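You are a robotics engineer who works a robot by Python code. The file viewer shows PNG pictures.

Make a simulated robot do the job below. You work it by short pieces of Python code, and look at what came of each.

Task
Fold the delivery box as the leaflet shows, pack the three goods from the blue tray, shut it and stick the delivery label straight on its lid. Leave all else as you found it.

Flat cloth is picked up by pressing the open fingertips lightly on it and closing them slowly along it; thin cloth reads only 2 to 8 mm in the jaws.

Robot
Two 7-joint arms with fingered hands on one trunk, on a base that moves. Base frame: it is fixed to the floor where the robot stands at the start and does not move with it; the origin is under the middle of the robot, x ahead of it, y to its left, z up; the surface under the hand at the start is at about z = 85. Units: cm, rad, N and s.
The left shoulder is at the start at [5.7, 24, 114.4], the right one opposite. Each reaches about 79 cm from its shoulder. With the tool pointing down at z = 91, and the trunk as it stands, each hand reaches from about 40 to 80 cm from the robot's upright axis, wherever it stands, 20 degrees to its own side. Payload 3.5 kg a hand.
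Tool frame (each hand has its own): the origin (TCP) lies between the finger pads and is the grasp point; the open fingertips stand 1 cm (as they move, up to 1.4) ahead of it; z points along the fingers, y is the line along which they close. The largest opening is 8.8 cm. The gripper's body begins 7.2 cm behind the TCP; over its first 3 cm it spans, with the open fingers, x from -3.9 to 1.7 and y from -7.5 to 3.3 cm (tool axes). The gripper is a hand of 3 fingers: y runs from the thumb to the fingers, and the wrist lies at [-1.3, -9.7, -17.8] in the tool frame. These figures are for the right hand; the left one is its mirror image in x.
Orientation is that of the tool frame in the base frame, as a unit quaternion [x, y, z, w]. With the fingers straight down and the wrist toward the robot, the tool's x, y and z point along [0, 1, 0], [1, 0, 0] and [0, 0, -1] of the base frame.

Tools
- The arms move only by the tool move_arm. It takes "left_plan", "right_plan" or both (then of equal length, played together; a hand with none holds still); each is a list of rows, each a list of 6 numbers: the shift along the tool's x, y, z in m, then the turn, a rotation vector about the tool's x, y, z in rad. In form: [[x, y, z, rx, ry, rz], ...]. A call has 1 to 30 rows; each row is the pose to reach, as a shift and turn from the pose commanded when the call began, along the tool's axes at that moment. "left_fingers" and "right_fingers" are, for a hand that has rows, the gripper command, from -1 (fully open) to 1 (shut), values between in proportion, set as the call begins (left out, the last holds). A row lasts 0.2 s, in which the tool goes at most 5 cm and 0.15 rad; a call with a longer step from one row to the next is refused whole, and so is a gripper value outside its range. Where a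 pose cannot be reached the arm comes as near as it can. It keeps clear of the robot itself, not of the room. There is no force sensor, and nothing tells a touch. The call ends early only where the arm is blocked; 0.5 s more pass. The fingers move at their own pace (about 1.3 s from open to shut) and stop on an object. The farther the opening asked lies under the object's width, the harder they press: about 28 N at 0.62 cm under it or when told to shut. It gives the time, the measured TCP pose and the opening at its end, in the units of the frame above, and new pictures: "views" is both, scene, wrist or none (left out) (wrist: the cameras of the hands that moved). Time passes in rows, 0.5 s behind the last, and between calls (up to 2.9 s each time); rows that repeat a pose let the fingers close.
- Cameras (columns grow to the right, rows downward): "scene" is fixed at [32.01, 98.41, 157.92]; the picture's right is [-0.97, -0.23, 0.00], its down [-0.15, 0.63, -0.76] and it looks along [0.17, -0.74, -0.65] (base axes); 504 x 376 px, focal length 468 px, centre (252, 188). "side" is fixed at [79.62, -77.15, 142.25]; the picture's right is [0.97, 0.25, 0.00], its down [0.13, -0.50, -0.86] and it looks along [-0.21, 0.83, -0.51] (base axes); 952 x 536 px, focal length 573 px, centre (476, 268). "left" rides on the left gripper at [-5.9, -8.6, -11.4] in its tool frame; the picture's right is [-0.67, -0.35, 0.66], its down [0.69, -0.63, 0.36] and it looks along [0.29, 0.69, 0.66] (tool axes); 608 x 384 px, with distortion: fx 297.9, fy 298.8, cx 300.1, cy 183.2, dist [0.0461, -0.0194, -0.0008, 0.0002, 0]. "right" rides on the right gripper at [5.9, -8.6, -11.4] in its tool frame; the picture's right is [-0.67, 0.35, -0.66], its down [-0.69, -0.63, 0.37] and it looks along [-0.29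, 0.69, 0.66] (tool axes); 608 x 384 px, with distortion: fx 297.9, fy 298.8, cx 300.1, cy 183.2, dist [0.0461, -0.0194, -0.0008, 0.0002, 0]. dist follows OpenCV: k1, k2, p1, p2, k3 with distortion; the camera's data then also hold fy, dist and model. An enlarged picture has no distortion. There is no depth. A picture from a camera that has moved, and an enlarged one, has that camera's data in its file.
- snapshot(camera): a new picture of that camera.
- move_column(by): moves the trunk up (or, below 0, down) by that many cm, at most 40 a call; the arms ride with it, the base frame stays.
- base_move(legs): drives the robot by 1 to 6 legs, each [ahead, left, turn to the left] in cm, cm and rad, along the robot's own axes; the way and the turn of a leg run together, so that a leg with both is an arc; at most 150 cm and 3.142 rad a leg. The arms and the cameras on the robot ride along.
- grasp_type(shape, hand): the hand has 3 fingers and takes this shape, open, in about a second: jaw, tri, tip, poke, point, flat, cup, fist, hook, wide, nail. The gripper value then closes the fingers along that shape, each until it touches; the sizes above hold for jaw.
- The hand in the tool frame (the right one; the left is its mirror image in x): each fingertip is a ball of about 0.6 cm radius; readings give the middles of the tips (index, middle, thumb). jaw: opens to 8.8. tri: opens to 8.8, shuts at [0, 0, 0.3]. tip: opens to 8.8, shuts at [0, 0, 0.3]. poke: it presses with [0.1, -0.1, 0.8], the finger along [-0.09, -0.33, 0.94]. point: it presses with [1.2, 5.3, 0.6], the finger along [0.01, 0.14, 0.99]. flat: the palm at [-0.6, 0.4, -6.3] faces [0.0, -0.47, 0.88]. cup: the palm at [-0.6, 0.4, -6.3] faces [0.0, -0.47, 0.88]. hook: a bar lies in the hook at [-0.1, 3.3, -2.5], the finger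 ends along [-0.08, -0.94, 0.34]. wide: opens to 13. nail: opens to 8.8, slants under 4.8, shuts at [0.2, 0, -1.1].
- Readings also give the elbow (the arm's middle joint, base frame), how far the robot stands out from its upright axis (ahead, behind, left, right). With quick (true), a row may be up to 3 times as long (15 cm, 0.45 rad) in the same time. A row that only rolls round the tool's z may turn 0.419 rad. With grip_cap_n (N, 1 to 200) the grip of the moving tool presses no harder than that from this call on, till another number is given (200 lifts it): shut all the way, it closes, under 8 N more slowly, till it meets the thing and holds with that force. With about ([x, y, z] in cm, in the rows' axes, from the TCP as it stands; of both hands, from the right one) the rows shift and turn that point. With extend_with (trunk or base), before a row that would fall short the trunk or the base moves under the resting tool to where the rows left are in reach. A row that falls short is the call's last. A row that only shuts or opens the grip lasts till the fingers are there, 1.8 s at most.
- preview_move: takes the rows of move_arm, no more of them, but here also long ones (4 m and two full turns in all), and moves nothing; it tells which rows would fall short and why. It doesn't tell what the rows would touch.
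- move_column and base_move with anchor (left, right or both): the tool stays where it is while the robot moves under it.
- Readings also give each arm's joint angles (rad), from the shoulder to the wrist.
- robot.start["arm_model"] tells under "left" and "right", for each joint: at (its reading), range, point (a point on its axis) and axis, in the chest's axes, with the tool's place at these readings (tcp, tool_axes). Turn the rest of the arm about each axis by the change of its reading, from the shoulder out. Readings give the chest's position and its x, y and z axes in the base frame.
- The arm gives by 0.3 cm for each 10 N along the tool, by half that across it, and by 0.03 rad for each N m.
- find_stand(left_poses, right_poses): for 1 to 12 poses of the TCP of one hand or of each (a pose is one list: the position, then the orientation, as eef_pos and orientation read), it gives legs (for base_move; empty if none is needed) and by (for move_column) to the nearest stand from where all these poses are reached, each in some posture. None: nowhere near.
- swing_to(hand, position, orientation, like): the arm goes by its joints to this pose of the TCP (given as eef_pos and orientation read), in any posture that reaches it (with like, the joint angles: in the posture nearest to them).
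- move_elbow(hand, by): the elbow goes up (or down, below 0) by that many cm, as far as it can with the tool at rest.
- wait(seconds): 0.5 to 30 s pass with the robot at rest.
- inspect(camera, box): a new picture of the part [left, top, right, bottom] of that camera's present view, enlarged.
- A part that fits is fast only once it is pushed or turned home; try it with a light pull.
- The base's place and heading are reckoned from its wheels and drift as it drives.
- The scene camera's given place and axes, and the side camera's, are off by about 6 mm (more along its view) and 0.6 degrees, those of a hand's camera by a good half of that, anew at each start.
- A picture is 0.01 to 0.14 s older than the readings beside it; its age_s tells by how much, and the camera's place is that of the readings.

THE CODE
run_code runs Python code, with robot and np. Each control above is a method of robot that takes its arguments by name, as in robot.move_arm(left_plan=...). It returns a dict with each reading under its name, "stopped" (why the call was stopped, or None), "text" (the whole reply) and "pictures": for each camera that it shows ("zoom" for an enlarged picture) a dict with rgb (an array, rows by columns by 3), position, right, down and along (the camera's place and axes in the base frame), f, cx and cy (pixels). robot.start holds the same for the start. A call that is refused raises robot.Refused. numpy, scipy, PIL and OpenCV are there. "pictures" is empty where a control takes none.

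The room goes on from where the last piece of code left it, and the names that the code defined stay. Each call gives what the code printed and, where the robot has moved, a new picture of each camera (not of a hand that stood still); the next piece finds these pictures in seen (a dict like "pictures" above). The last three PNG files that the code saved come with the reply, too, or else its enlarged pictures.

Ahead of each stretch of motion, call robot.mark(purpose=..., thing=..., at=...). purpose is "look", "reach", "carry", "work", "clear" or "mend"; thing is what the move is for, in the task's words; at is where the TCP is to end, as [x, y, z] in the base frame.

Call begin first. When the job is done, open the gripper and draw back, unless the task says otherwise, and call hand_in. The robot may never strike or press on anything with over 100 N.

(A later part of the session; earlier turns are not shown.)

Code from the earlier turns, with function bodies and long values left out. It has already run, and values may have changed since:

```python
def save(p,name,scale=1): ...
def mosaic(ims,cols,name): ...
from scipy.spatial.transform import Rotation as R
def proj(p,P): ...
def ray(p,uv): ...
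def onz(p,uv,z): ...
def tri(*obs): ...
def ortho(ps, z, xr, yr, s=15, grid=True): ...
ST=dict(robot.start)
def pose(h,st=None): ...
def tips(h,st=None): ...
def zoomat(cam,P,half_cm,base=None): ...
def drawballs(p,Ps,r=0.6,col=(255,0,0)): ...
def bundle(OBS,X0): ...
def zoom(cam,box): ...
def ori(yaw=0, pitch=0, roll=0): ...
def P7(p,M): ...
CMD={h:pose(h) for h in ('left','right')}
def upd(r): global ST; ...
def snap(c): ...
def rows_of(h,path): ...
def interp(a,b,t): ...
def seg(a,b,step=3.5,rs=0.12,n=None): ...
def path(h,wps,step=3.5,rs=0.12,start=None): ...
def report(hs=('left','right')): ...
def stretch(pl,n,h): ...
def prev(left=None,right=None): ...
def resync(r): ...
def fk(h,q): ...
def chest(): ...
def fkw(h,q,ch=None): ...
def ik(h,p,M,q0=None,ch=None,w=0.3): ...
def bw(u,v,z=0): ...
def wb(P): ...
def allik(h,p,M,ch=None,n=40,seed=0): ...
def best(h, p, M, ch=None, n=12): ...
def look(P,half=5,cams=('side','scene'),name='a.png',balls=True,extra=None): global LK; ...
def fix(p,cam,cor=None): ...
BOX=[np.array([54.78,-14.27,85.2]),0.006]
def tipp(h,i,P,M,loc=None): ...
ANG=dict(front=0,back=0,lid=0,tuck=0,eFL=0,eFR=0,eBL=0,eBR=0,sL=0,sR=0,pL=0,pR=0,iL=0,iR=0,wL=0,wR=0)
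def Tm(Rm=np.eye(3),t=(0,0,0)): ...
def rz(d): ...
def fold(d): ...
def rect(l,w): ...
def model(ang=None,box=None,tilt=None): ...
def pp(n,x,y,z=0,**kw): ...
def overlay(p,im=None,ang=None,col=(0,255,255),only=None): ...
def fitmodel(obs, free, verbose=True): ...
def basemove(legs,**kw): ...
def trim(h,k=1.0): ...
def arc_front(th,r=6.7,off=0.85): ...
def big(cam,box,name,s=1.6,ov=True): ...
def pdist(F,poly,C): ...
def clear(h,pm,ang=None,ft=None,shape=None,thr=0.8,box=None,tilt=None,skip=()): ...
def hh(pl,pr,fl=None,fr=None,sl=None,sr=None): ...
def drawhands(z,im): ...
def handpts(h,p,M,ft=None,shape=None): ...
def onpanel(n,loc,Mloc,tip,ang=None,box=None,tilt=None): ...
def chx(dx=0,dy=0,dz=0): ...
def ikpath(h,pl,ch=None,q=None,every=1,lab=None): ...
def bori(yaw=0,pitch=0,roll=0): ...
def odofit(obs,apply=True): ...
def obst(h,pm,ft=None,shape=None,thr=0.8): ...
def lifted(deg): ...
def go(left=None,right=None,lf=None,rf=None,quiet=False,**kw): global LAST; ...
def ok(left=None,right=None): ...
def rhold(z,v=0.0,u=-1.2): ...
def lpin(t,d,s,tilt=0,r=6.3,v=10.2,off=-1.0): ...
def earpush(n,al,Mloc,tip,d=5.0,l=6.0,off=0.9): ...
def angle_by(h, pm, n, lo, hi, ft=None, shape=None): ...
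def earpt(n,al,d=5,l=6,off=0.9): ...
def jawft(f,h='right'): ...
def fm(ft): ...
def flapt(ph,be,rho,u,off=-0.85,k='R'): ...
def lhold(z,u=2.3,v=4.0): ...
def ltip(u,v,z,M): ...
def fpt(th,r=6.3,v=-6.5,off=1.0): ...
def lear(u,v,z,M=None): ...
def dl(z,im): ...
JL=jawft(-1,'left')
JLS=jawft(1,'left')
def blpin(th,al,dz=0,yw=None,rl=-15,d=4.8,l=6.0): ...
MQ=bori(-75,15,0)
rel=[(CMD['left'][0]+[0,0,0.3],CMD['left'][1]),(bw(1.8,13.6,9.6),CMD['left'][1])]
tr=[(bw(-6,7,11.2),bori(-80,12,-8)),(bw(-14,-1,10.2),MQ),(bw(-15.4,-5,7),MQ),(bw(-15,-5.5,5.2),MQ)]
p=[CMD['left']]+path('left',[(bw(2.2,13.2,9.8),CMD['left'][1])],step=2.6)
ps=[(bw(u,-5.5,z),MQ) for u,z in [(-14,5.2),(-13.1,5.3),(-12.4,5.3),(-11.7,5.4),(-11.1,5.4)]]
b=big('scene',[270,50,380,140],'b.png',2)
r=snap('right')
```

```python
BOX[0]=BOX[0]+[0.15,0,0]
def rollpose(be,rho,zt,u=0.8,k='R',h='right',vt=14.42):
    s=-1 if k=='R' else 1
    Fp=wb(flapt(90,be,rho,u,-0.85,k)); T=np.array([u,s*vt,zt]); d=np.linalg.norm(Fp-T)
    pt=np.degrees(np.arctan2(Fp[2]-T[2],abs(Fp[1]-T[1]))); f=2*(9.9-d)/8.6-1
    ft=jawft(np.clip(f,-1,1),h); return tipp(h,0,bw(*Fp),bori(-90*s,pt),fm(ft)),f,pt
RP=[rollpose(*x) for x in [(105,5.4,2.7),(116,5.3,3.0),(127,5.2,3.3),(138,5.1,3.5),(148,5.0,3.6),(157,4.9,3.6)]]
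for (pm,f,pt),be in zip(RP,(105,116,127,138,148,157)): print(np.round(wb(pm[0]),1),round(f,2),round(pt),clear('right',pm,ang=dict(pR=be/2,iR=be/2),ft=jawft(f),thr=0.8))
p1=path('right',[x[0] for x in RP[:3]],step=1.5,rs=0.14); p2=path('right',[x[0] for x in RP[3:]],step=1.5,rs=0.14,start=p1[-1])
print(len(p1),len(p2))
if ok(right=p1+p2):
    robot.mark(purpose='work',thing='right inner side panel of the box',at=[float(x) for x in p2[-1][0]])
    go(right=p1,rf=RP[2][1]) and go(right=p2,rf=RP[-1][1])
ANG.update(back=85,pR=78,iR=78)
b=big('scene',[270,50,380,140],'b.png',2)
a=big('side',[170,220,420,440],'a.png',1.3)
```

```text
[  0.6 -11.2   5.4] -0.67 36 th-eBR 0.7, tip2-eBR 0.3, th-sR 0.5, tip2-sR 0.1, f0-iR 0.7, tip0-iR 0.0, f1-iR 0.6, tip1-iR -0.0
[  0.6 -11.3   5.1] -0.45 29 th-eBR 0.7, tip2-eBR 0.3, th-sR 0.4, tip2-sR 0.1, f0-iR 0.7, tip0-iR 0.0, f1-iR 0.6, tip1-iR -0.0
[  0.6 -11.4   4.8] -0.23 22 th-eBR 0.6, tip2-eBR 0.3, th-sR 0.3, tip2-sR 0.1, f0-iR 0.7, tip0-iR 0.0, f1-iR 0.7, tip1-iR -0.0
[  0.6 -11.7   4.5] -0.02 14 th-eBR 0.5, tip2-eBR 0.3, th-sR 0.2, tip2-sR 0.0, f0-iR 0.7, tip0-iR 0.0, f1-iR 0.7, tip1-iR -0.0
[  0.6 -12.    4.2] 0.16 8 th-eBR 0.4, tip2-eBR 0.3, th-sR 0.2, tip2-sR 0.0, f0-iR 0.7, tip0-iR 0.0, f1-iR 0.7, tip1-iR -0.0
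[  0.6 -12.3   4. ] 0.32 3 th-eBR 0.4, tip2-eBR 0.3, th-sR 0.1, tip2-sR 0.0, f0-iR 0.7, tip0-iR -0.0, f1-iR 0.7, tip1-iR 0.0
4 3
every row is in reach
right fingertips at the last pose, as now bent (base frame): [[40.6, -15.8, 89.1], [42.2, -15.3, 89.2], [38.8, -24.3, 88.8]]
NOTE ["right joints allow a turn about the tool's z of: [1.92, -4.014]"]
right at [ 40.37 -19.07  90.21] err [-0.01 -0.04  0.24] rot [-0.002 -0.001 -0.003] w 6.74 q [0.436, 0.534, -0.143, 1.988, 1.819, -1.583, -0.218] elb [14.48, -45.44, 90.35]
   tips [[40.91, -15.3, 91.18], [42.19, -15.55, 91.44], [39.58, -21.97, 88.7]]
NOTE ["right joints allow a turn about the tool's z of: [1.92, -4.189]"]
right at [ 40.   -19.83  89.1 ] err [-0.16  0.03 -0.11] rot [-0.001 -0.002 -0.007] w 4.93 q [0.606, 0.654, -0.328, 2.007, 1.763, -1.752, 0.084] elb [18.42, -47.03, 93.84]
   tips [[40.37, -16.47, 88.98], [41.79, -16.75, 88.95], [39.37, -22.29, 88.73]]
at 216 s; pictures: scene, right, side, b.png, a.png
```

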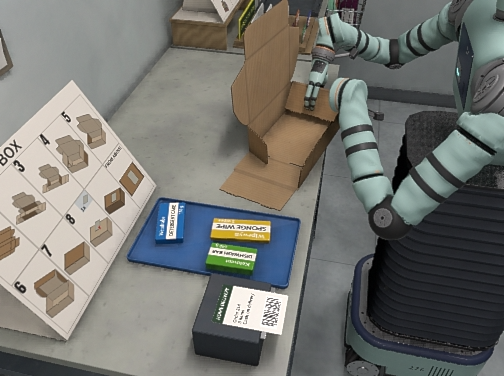

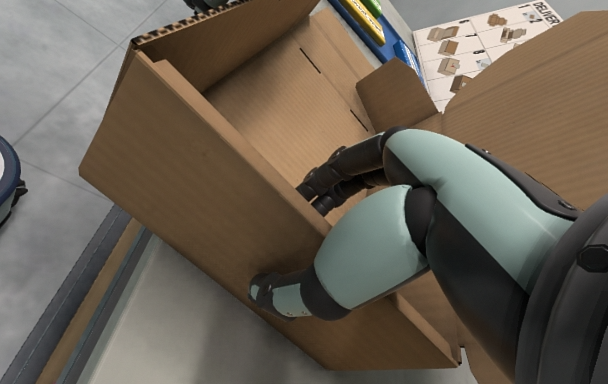

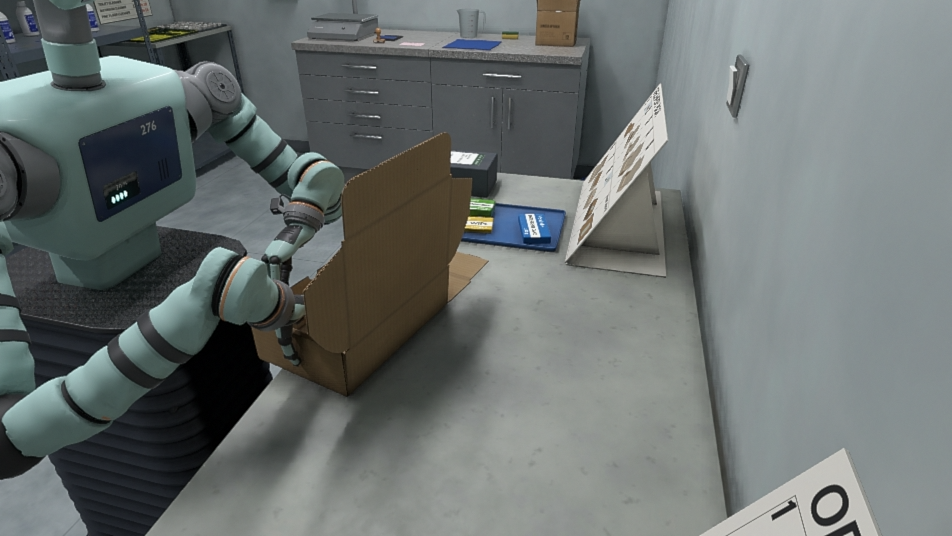

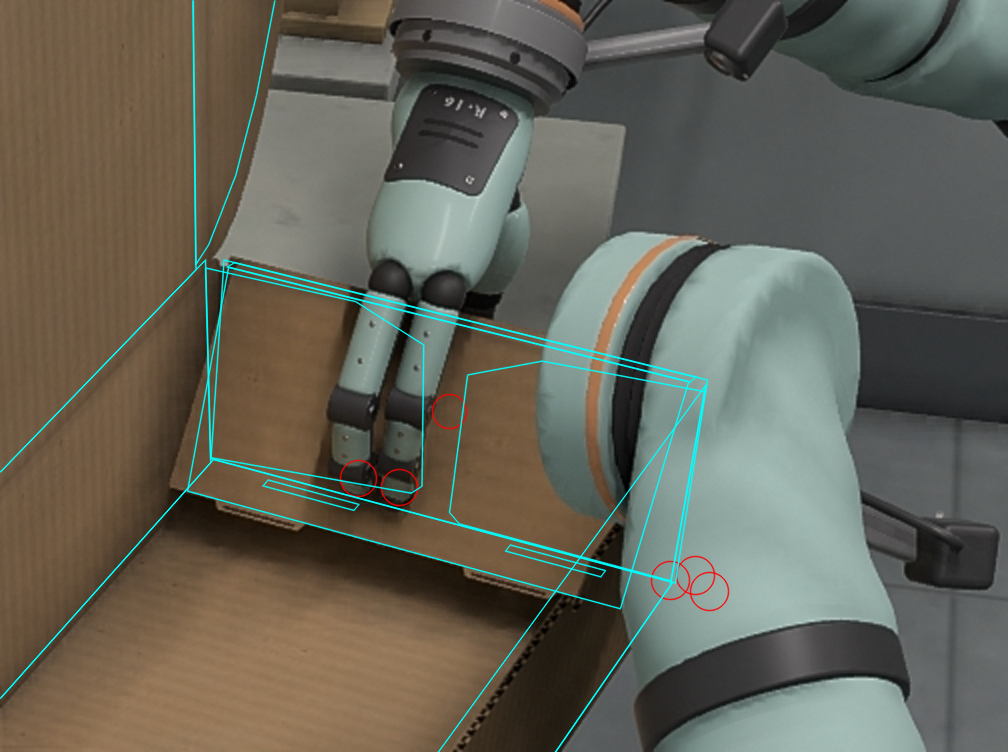

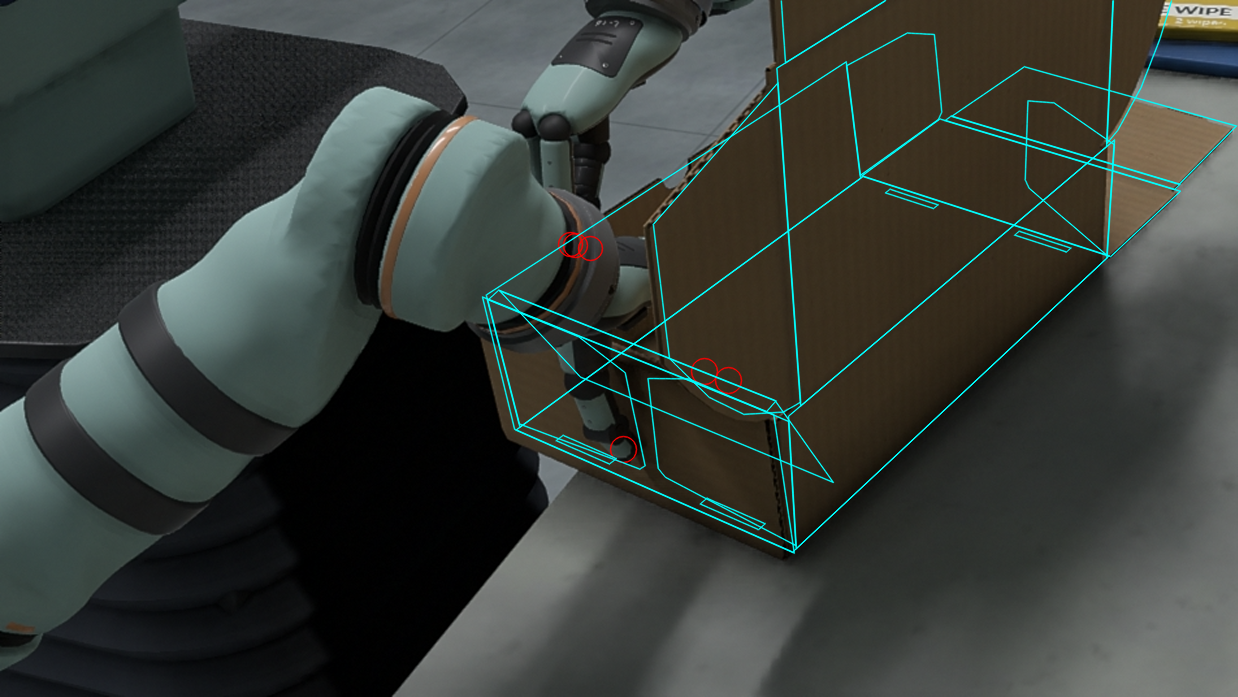

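```python
BOX[0]=BOX[0]+[-0.25,-0.35,0]
tg=(bw(0.7,-13.05,3.5),bori(90,-7))
p=seg(CMD['right'],tg,n=4)+[tg]*3
go(right=p,rf=1)
ANG.update(back=87,pR=90,iR=90)
b=big('scene',[270,50,380,140],'b.png',2)
a=big('side',[170,220,420,440],'a.png',1.3)
```

```text
NOTE ["right joints allow a turn about the tool's z of: [1.396, -1.745]"]
right at [ 39.74 -20.83  88.75] err [-0.08  0.13  0.05] rot [ 0.004 -0.006 -0.003] w 2.46 q [0.707, 0.717, -0.449, 1.998, 1.782, -1.854, 0.229] elb [20.59, -47.81, 96.52]
   tips [[39.78, -19.04, 88.29], [41.04, -19.3, 88.37], [39.36, -22.1, 88.79]]
at 218 s; pictures: scene, right, side, b.png, a.png
```

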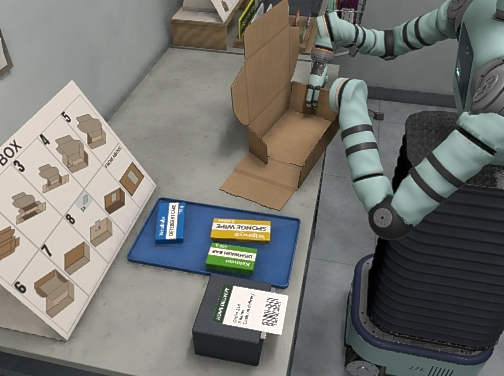

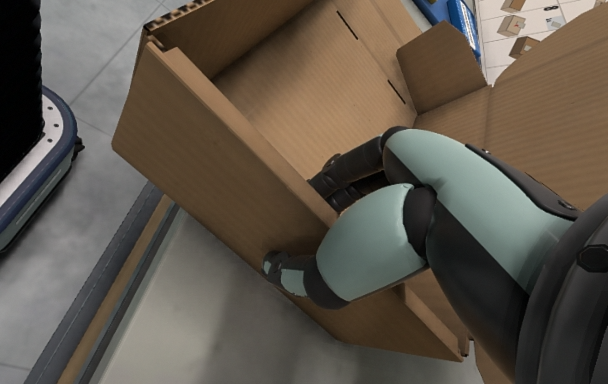

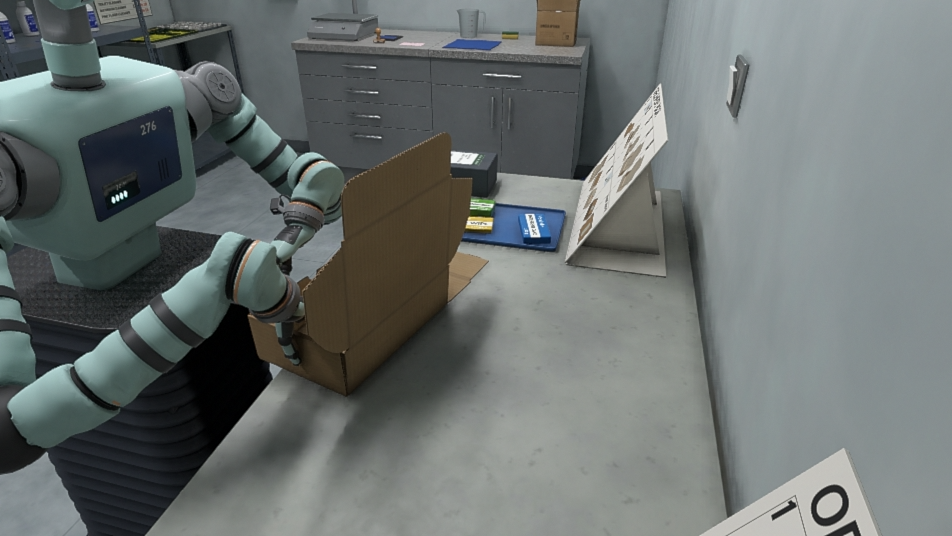

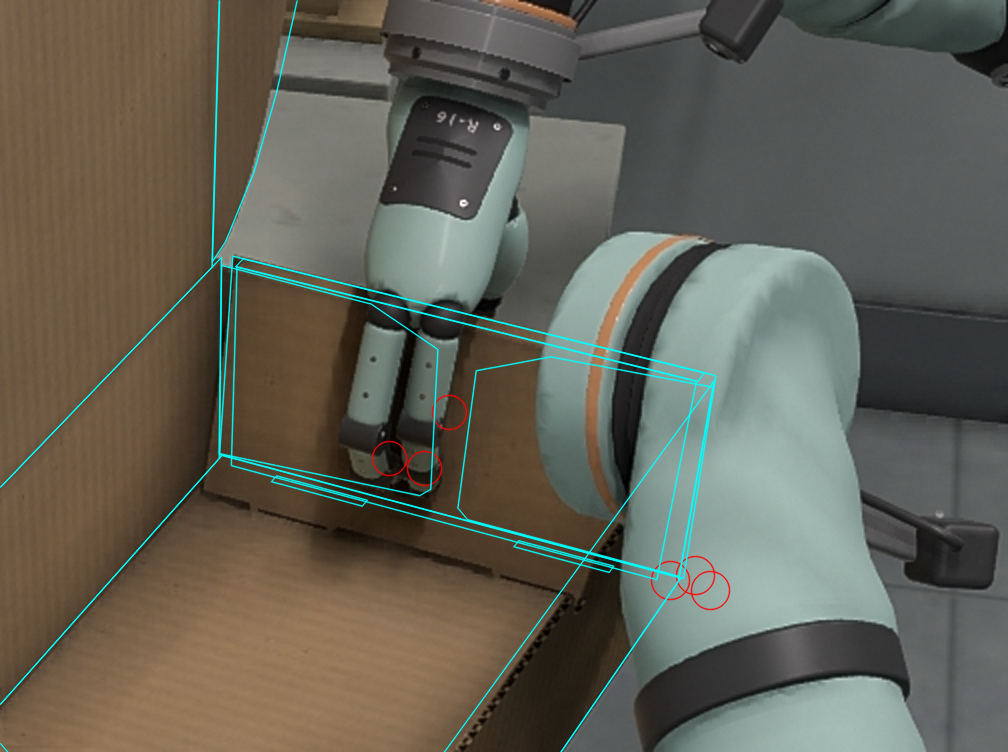

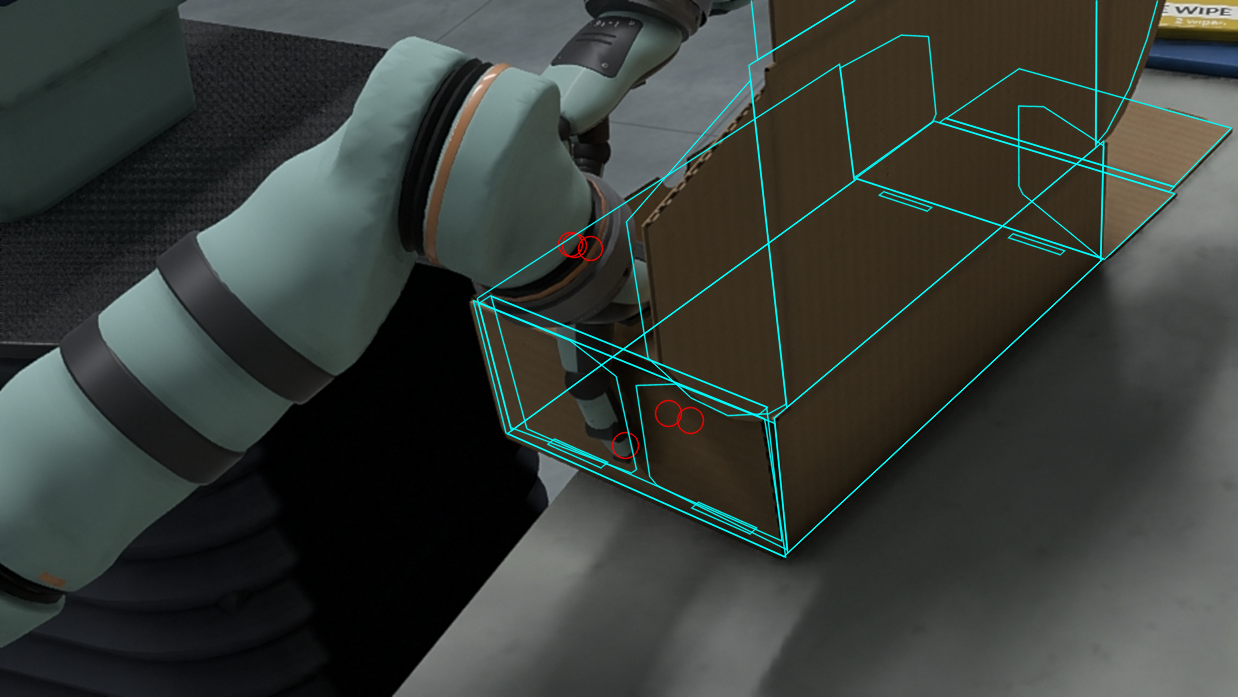

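```python
upd(robot.wait(seconds=0.5)); report(['right'])
b=big('scene',[285,75,355,130],'b.png',2)
r=snap('right'); save(overlay(r,r['rgb'].copy()),'c.png',1.6)
```

```text
right at [ 39.77 -20.82  88.8 ] err [-0.05  0.14  0.1 ] rot [ 0.006 -0.008 -0.002] w 2.15 q [0.707, 0.717, -0.449, 1.998, 1.784, -1.854, 0.227] elb [20.59, -47.81, 96.52]
   tips [[39.79, -19.0, 88.32], [41.1, -19.28, 88.26], [39.49, -22.07, 88.67]]
at 219 s; pictures: scene, right, side, b.png, c.png
```

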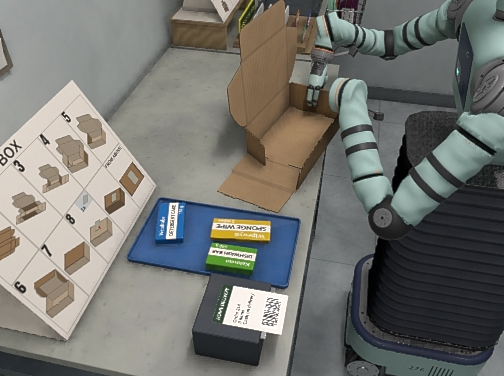

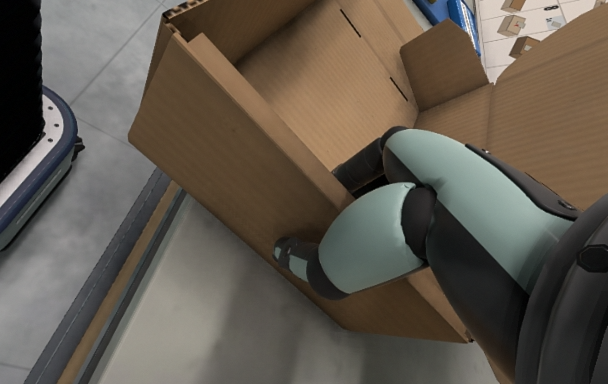

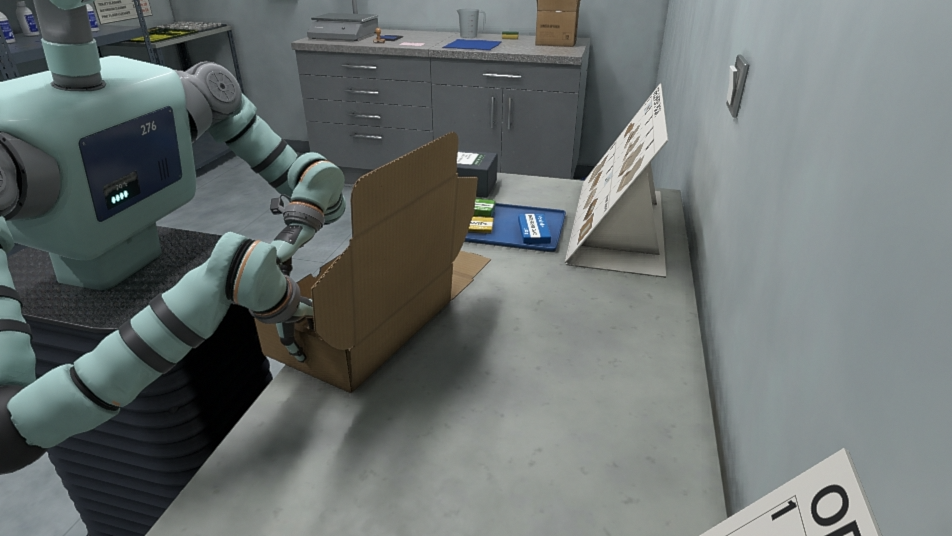

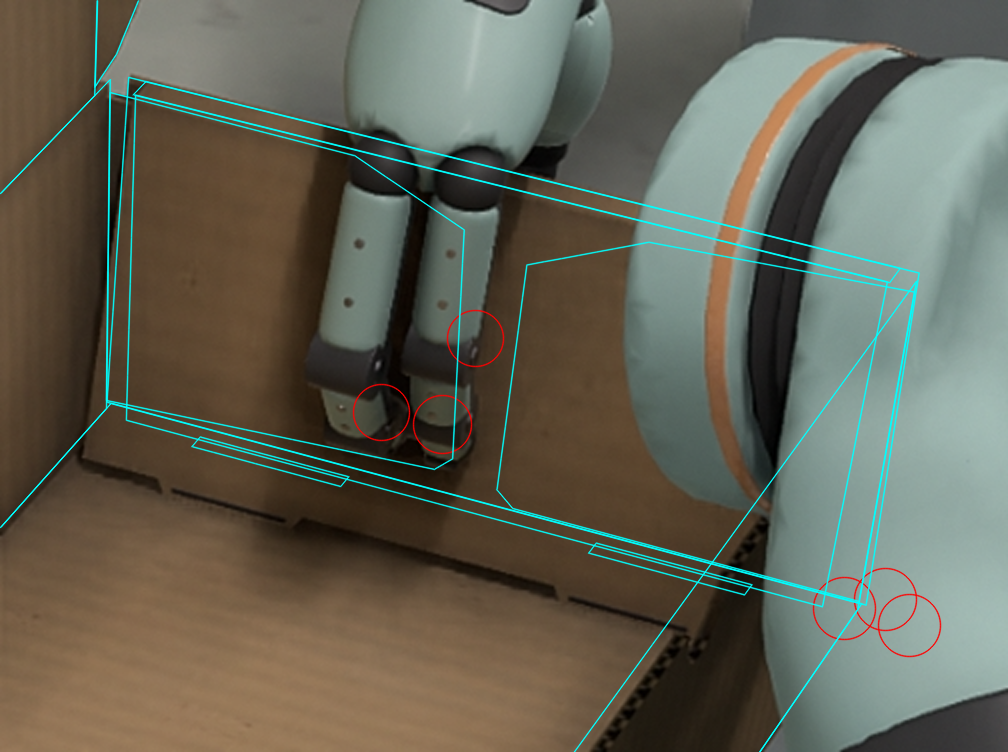

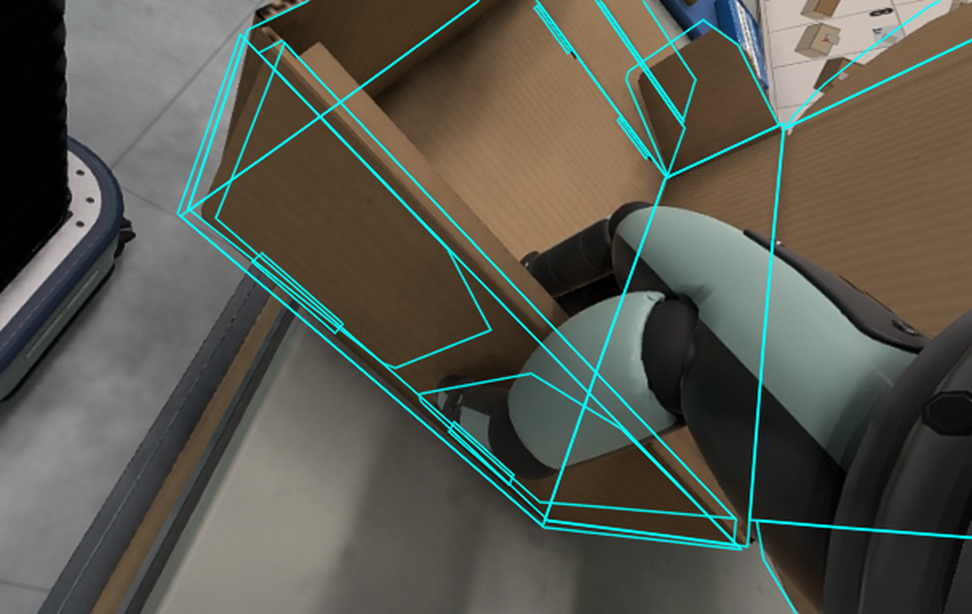

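```python
upd(robot.wait(seconds=1.0)); report(['right']); print(ST['right_fingertips'])
b=big('scene',[285,75,355,130],'b.png',2)
r=snap('right'); save(r,'c.png',1.6)
```

```text
right at [ 39.78 -20.88  88.73] err [-0.04  0.08  0.03] rot [ 0.005 -0.004 -0.003] w 1.27 q [0.707, 0.719, -0.449, 1.998, 1.785, -1.854, 0.227] elb [20.57, -47.73, 96.75]
   tips [[39.99, -19.83, 88.4], [40.92, -20.04, 88.42], [39.75, -21.33, 88.81]]
[[0.07, 1.1, 0.2], [-0.89, 1.13, 0.18], [-0.09, -0.45, -0.03]]
at 220 s; pictures: scene, side, b.png, c.png
```

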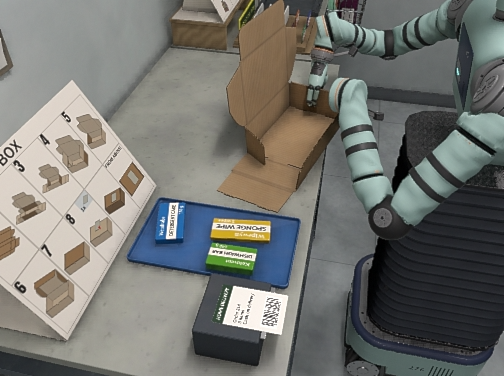

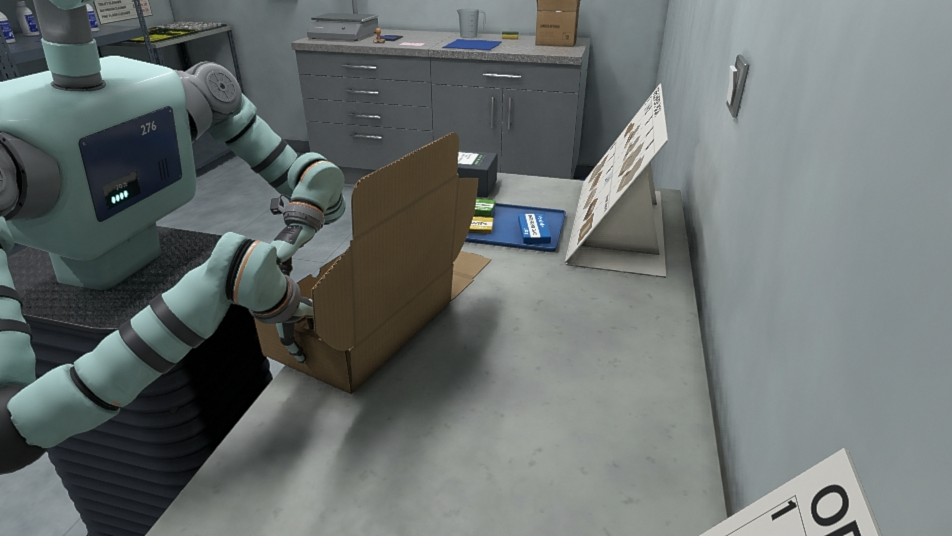

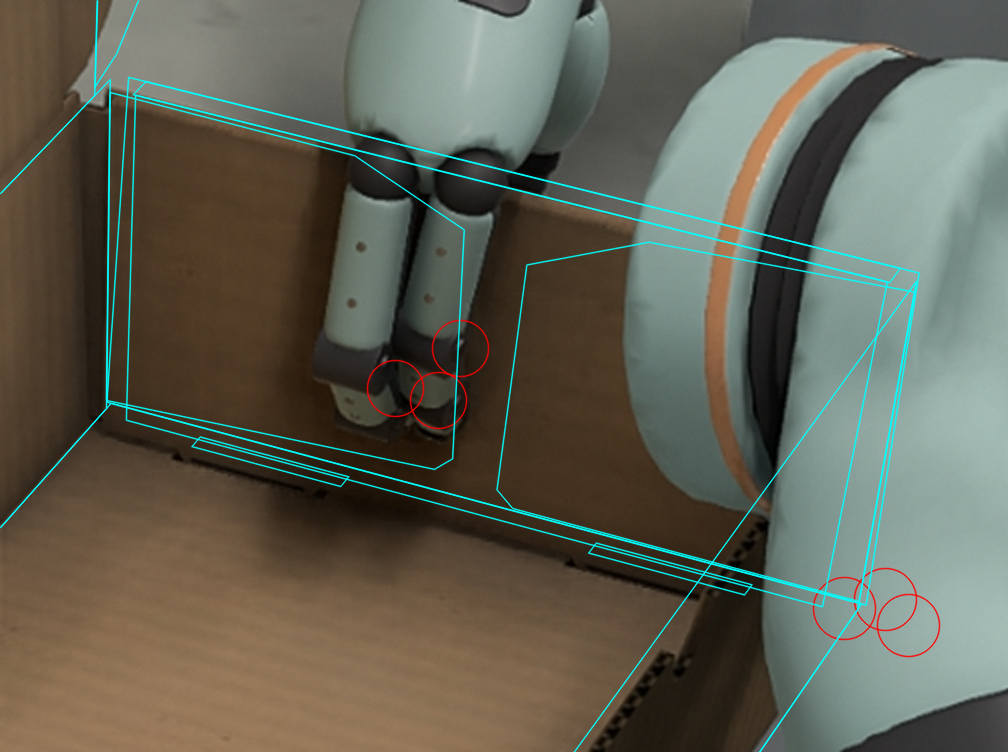

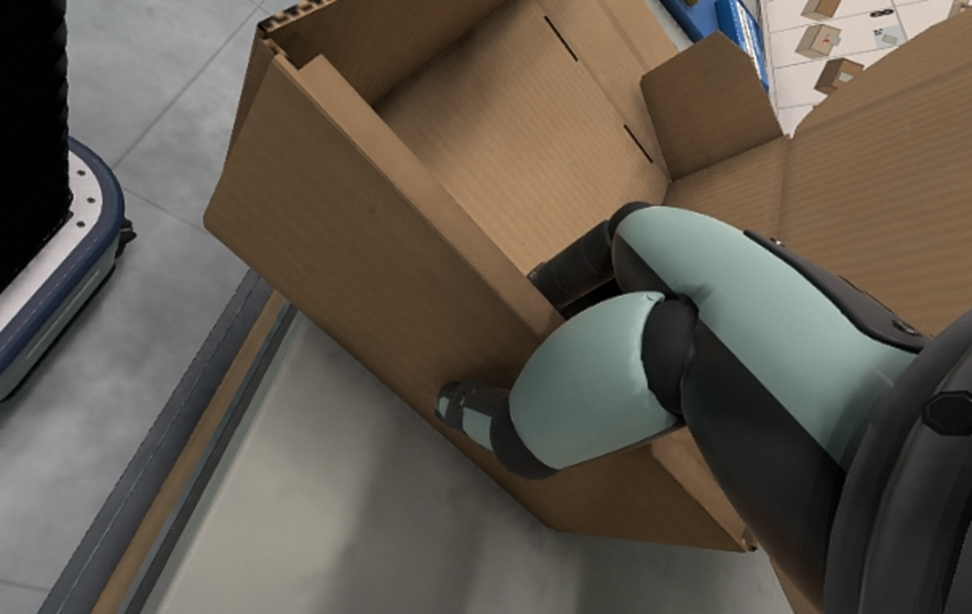

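```python
fitmodel([(b,(250,474),'base',(4.6,-12.72)),(b,(100,433),'base',(8.65,-12.9)),(b,(572,562),'base',(-2.85,-12.72))],['xy'])
old=[BOX[0].copy(),BOX[1]]; loc=wb(CMD['right'][0]); print(loc)
BOX[0]=np.array([41.6,-10.6,85.2]); BOX[1]=np.radians(8.5)
tgR=(bw(*loc),R.from_euler('z',BOX[1]-old[1]).as_matrix()@CMD['right'][1])
ANG.update(front=86,back=85,eFL=0,eBL=62,eFR=90,eBR=90)
def earT(n,al,yw,pt,d,l,h='left',off=0.9): return tipp(h,2,earpt(n,al,d,l,off),bori(yw,pt),jawft(-1,h)[2])
st=earT('eFL',-12,-50,24,4.2,6.2)
upL=(st[0]+[-0.5,0,7.5],st[1])
pl=path('left',[(CMD['left'][0]+[-2.2,0,2.5],CMD['left'][1]),(CMD['left'][0]+[-2.2,3,8],CMD['left'][1]),upL],step=3.0)
pr=[CMD['right']]+seg(CMD['right'],tgR,n=len(pl)-1)
print(len(pl),np.round(upL[0],1),np.round(tgR[0],1))
for i,pm in enumerate(pl):
    t=i/(len(pl)-1); bx=[old[0]+(BOX[0]-old[0])*t,old[1]+(BOX[1]-old[1])*t]
    print(clear('left',pm,ft=jawft(max(-1,1-0.3*i),'left'),box=bx,thr=1.0),hh(pm,pr[i],JL),end=' | ')
if ok(left=pl,right=pr):
    robot.mark(purpose='carry',thing='box (turn it so the left flap overhangs)',at=[float(x) for x in tgR[0]])
    go(left=pl,right=pr,lf=-1)
b=big('scene',[200,20,400,230],'b.png',2)
a=big('side',[150,120,520,450],'a.png',1.3)
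```

```text
BOX [array([42.583, -7.674, 85.2  ]), np.float64(-0.2543492061078787)] tilt [0 0] {} res [ 0.12  0.06 -0.26 -0.13  0.14  0.04]
[  0.665 -13.555   3.5  ]
13 [30.6  3.8 98.8] [ 44.3 -23.9  88.7]
f1-front 0.8 f1/palm 8.2 |  f1/palm 9.5 |  tip1/palm 10.3 |  tip1/palm 11.3 |  tip1/palm 12.6 |  tip1/palm 13.2 |  tip1/palm 14.2 |  tip1/palm 15.3 |  tip1/palm 16.6 |  tip1/palm 18.1 |  tip0/f0 19.6 |  tip0/f0 21.1 |  tip0/f0 22.7 | left hand would fall short: row 8, 9, 10, 11, 12, 13 (row 8: joint 4 at its end (1 is at the shoulder); short by 0.5 cm and 0.035 rad; the last pose is in reach with the trunk moved by 10.0 cm; with extend_with the robot looks for a place from which the rows are in reach)
left fingertips at the last pose, as now bent (base frame): [[30.2, 3.4, 98.6], [31.3, 4.3, 98.7], [30.8, 3.6, 99.0]]
right fingertips at the last pose, as now bent (base frame): [[43.9, -22.9, 88.4], [44.9, -22.7, 88.4], [44.3, -24.4, 88.8]]
at 220 s; pictures: scene, side, b.png, a.png
```

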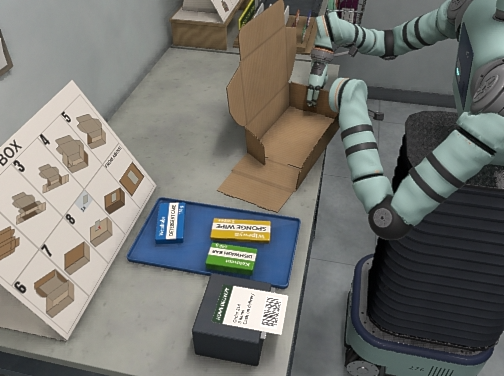

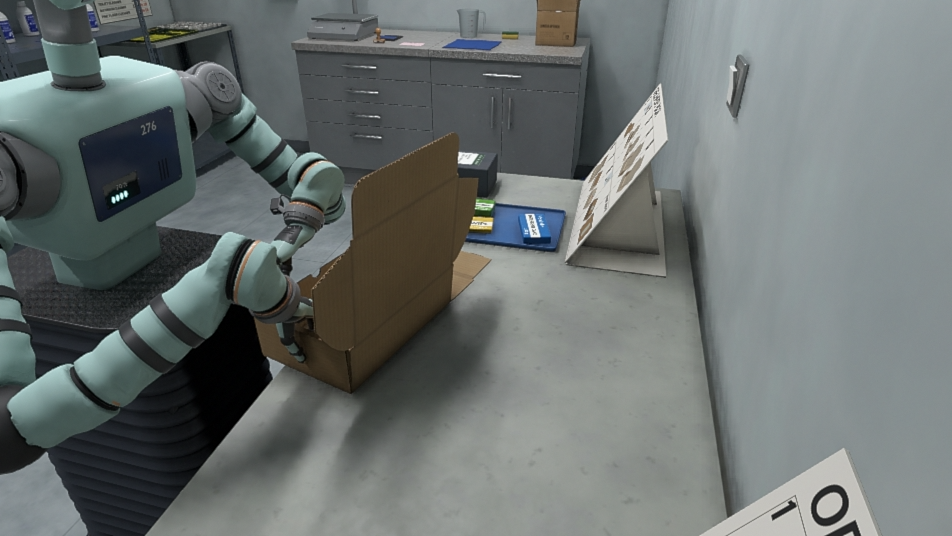

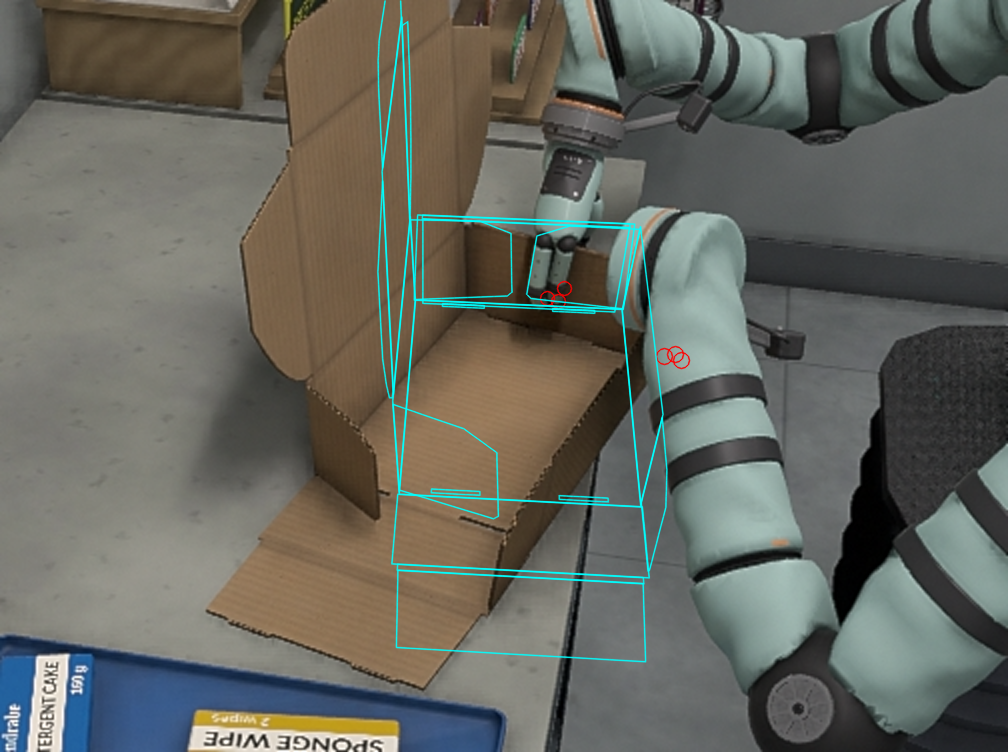

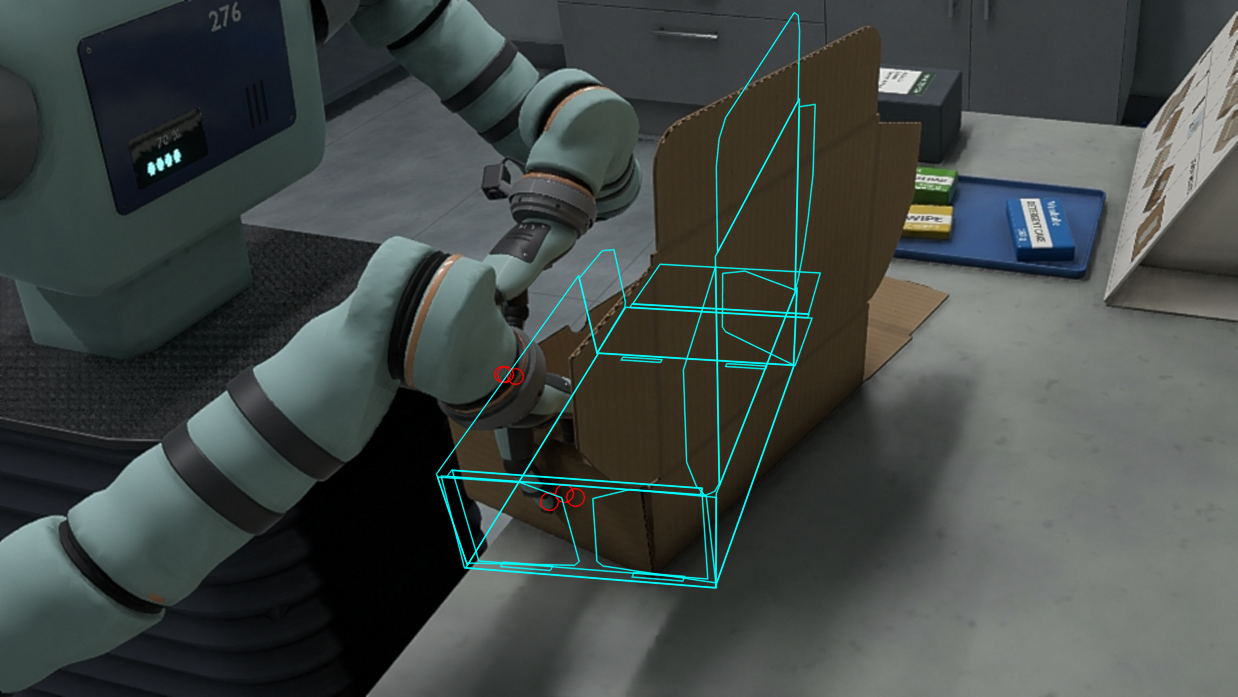

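```python
MS=bori(-88,28,0)
st=(bw(-12.6,19.3,5.0),MS)
pl=path('left',[(CMD['left'][0]+[-2.3,1.5,0],CMD['left'][1]),(np.array([26.8,-2,90.4]),ori(-85,23)),st],step=2.2)
pr=[CMD['right']]+seg(CMD['right'],tgR,n=len(pl)-1)
print(len(pl),np.round(st[0],1))
for i,pm in enumerate(pl):
    t=i/(len(pl)-1); bx=[old[0]+(BOX[0]-old[0])*t,old[1]+(BOX[1]-old[1])*t]
    print(clear('left',pm,ang=dict(front=84),box=bx,thr=1.2),end=' | ')
if ok(left=pl,right=pr):
    robot.mark(purpose='carry',thing='box (turn it so the left flap overhangs)',at=[float(x) for x in tgR[0]])
    go(left=pl,right=pr)
b=big('scene',[200,20,400,230],'b.png',2)
a=big('side',[150,120,520,450],'a.png',1.3)
```

```text
10 [26.3  6.6 90.2]
f1-front 0.7 |  |  |  |  |  |  |  |  |  | every row is in reach
left fingertips at the last pose, as now bent (base frame): [[25.8, 6.6, 90.0], [27.2, 6.6, 90.1], [26.4, 6.4, 90.3]]
right fingertips at the last pose, as now bent (base frame): [[43.9, -22.9, 88.4], [44.9, -22.7, 88.4], [44.3, -24.4, 88.8]]
NOTE ["left joints allow a turn about the tool's z of: [3.142, -0.349]", "right joints allow a turn about the tool's z of: [2.793, -3.665]"]
left at [26.37  6.61 89.92] err [ 0.08 -0.02 -0.28] rot [ 0.004 -0.004 -0.001] w 0.0 q [-0.026, 0.682, -0.021, 2.386, 1.974, -1.428, -0.401] elb [0.22, 35.48, 90.87]
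   tips [[25.93, 6.63, 89.59], [27.2, 6.73, 89.75], [26.49, 6.45, 89.97]]
right at [ 44.16 -23.9   88.73] err [-0.1   0.01  0.03] rot [-0.     0.003 -0.006] w 1.13 q [0.841, 0.702, -0.442, 1.665, 2.082, -2.021, -0.251] elb [23.81, -46.48, 98.97]
   tips [[43.61, -23.12, 88.44], [44.95, -22.71, 88.51], [44.64, -24.43, 88.66]]
at 223 s; pictures: scene, right, left, side, b.png, a.png
```

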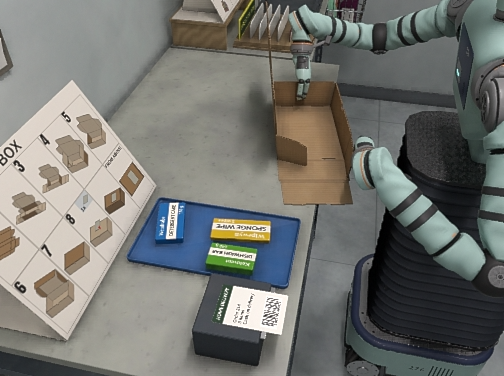

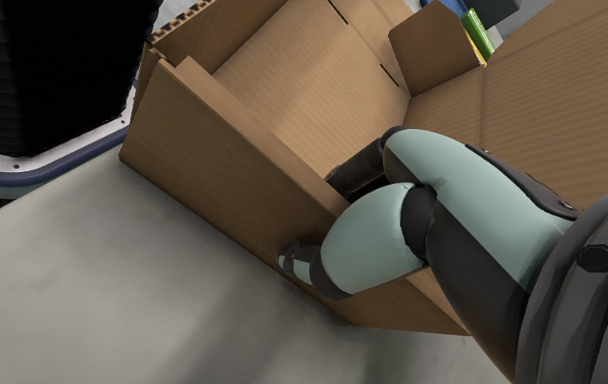

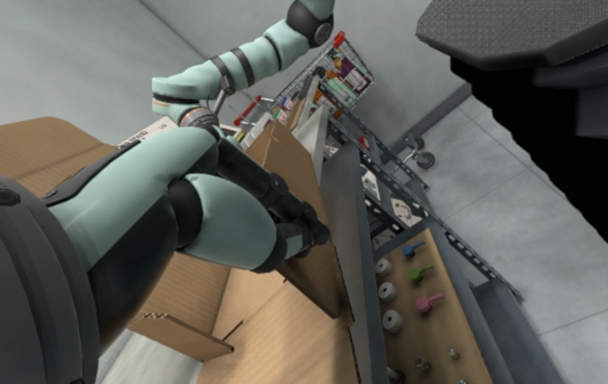

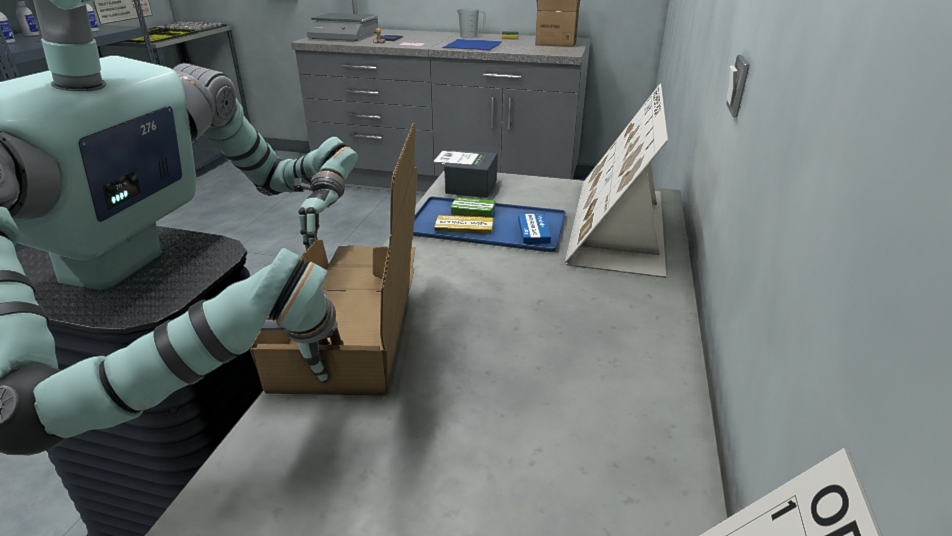

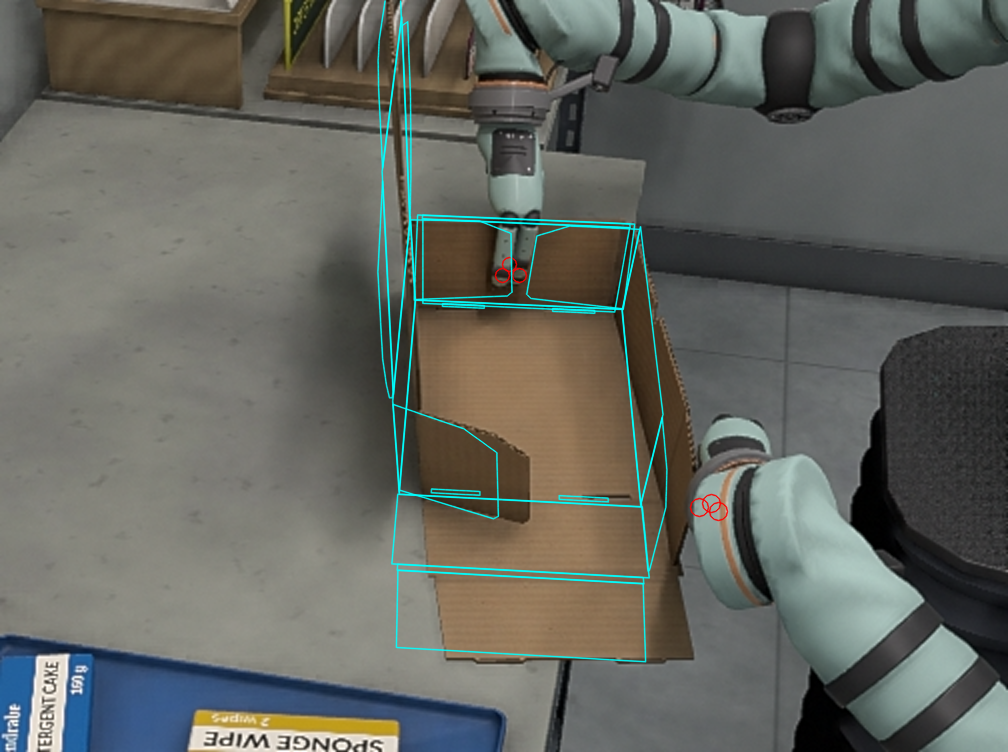

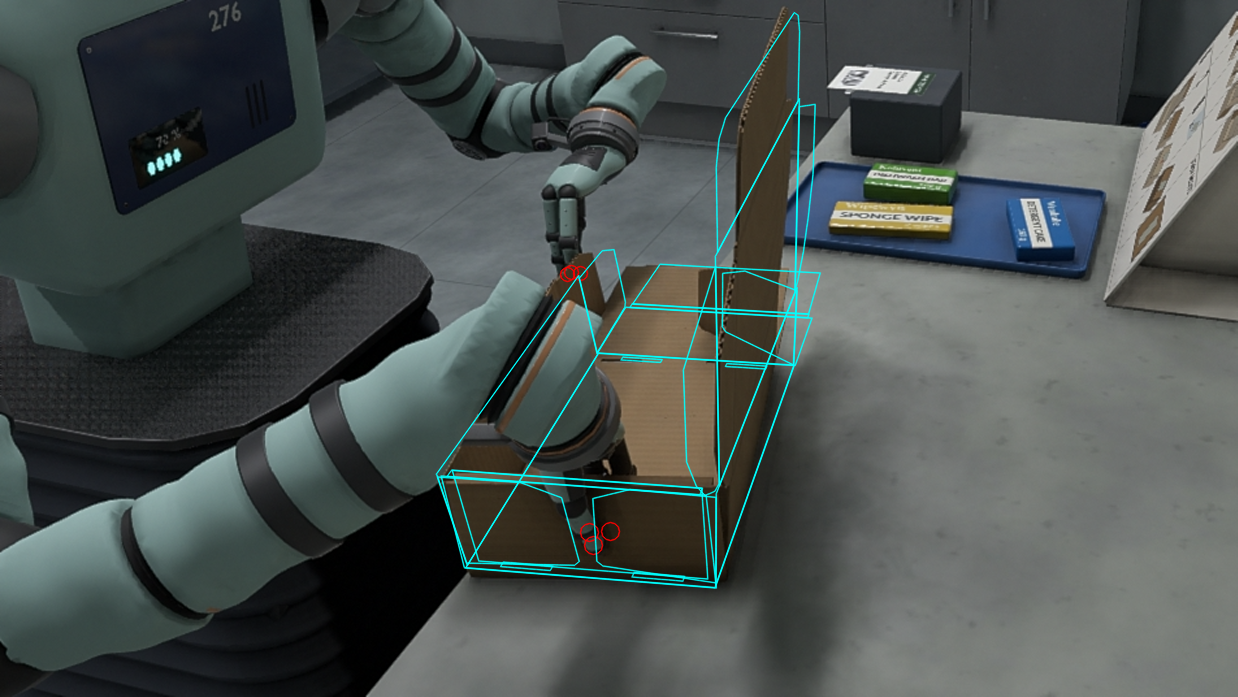

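```python
fitmodel([(b,(444,658),'iL',(7.8,-8)),(b,(693,659),'iL',(7.8,8)),(b,(606,496),'base',(-4.6,12.95)),(a,(724,583),'base',(8.75,-13.8,-0.25)),(a,(470,577),'base',(-8.75,-13.8,-0.25)),(a,(627,266),'iL',(7.8,8)),(b,(529,456),'eBL',(8.1,-6.05)),(b,(528,519),'eBL',(8.1,-0.6)),(b,(417,407),'back',(7.9,13.3)),(b,(693,420),'front',(7.85,-13.3))],['xy','yaw','eBL','back','front'])
b=big('scene',[240,60,380,220],'b.png',2)
l=snap('left'); save(overlay(l,l['rgb'].copy()),'c.png',1.6)
print(np.round(wb(pose('left')[0]),1),np.round(wb(pose('right')[0]),1),clear('left',pose('left'),thr=1.5))
```

```text
BOX [array([ 40.918, -10.442,  85.2  ]), np.float64(0.22879835578092675)] tilt [0 0] {'eBL': 63.4, 'back': 85.0, 'front': 82.6} res [-0.02  0.05 -0.02  0.03  0.08  0.2   0.12  0.02 -0.14  0.05  0.17 -0.1  -0.05 -0.01  0.06  0.02  0.04  0.21  0.06 -0.56]
[-10.3  19.9   4.7] [  0.1 -13.8   3.5] f0-eFL 0.4, tip0-eFL 0.6, f1-eFL -0.7, tip1-eFL -0.6, th-eFL -0.1, tip2-eFL 0.1
at 223 s; pictures: b.png, c.png
```

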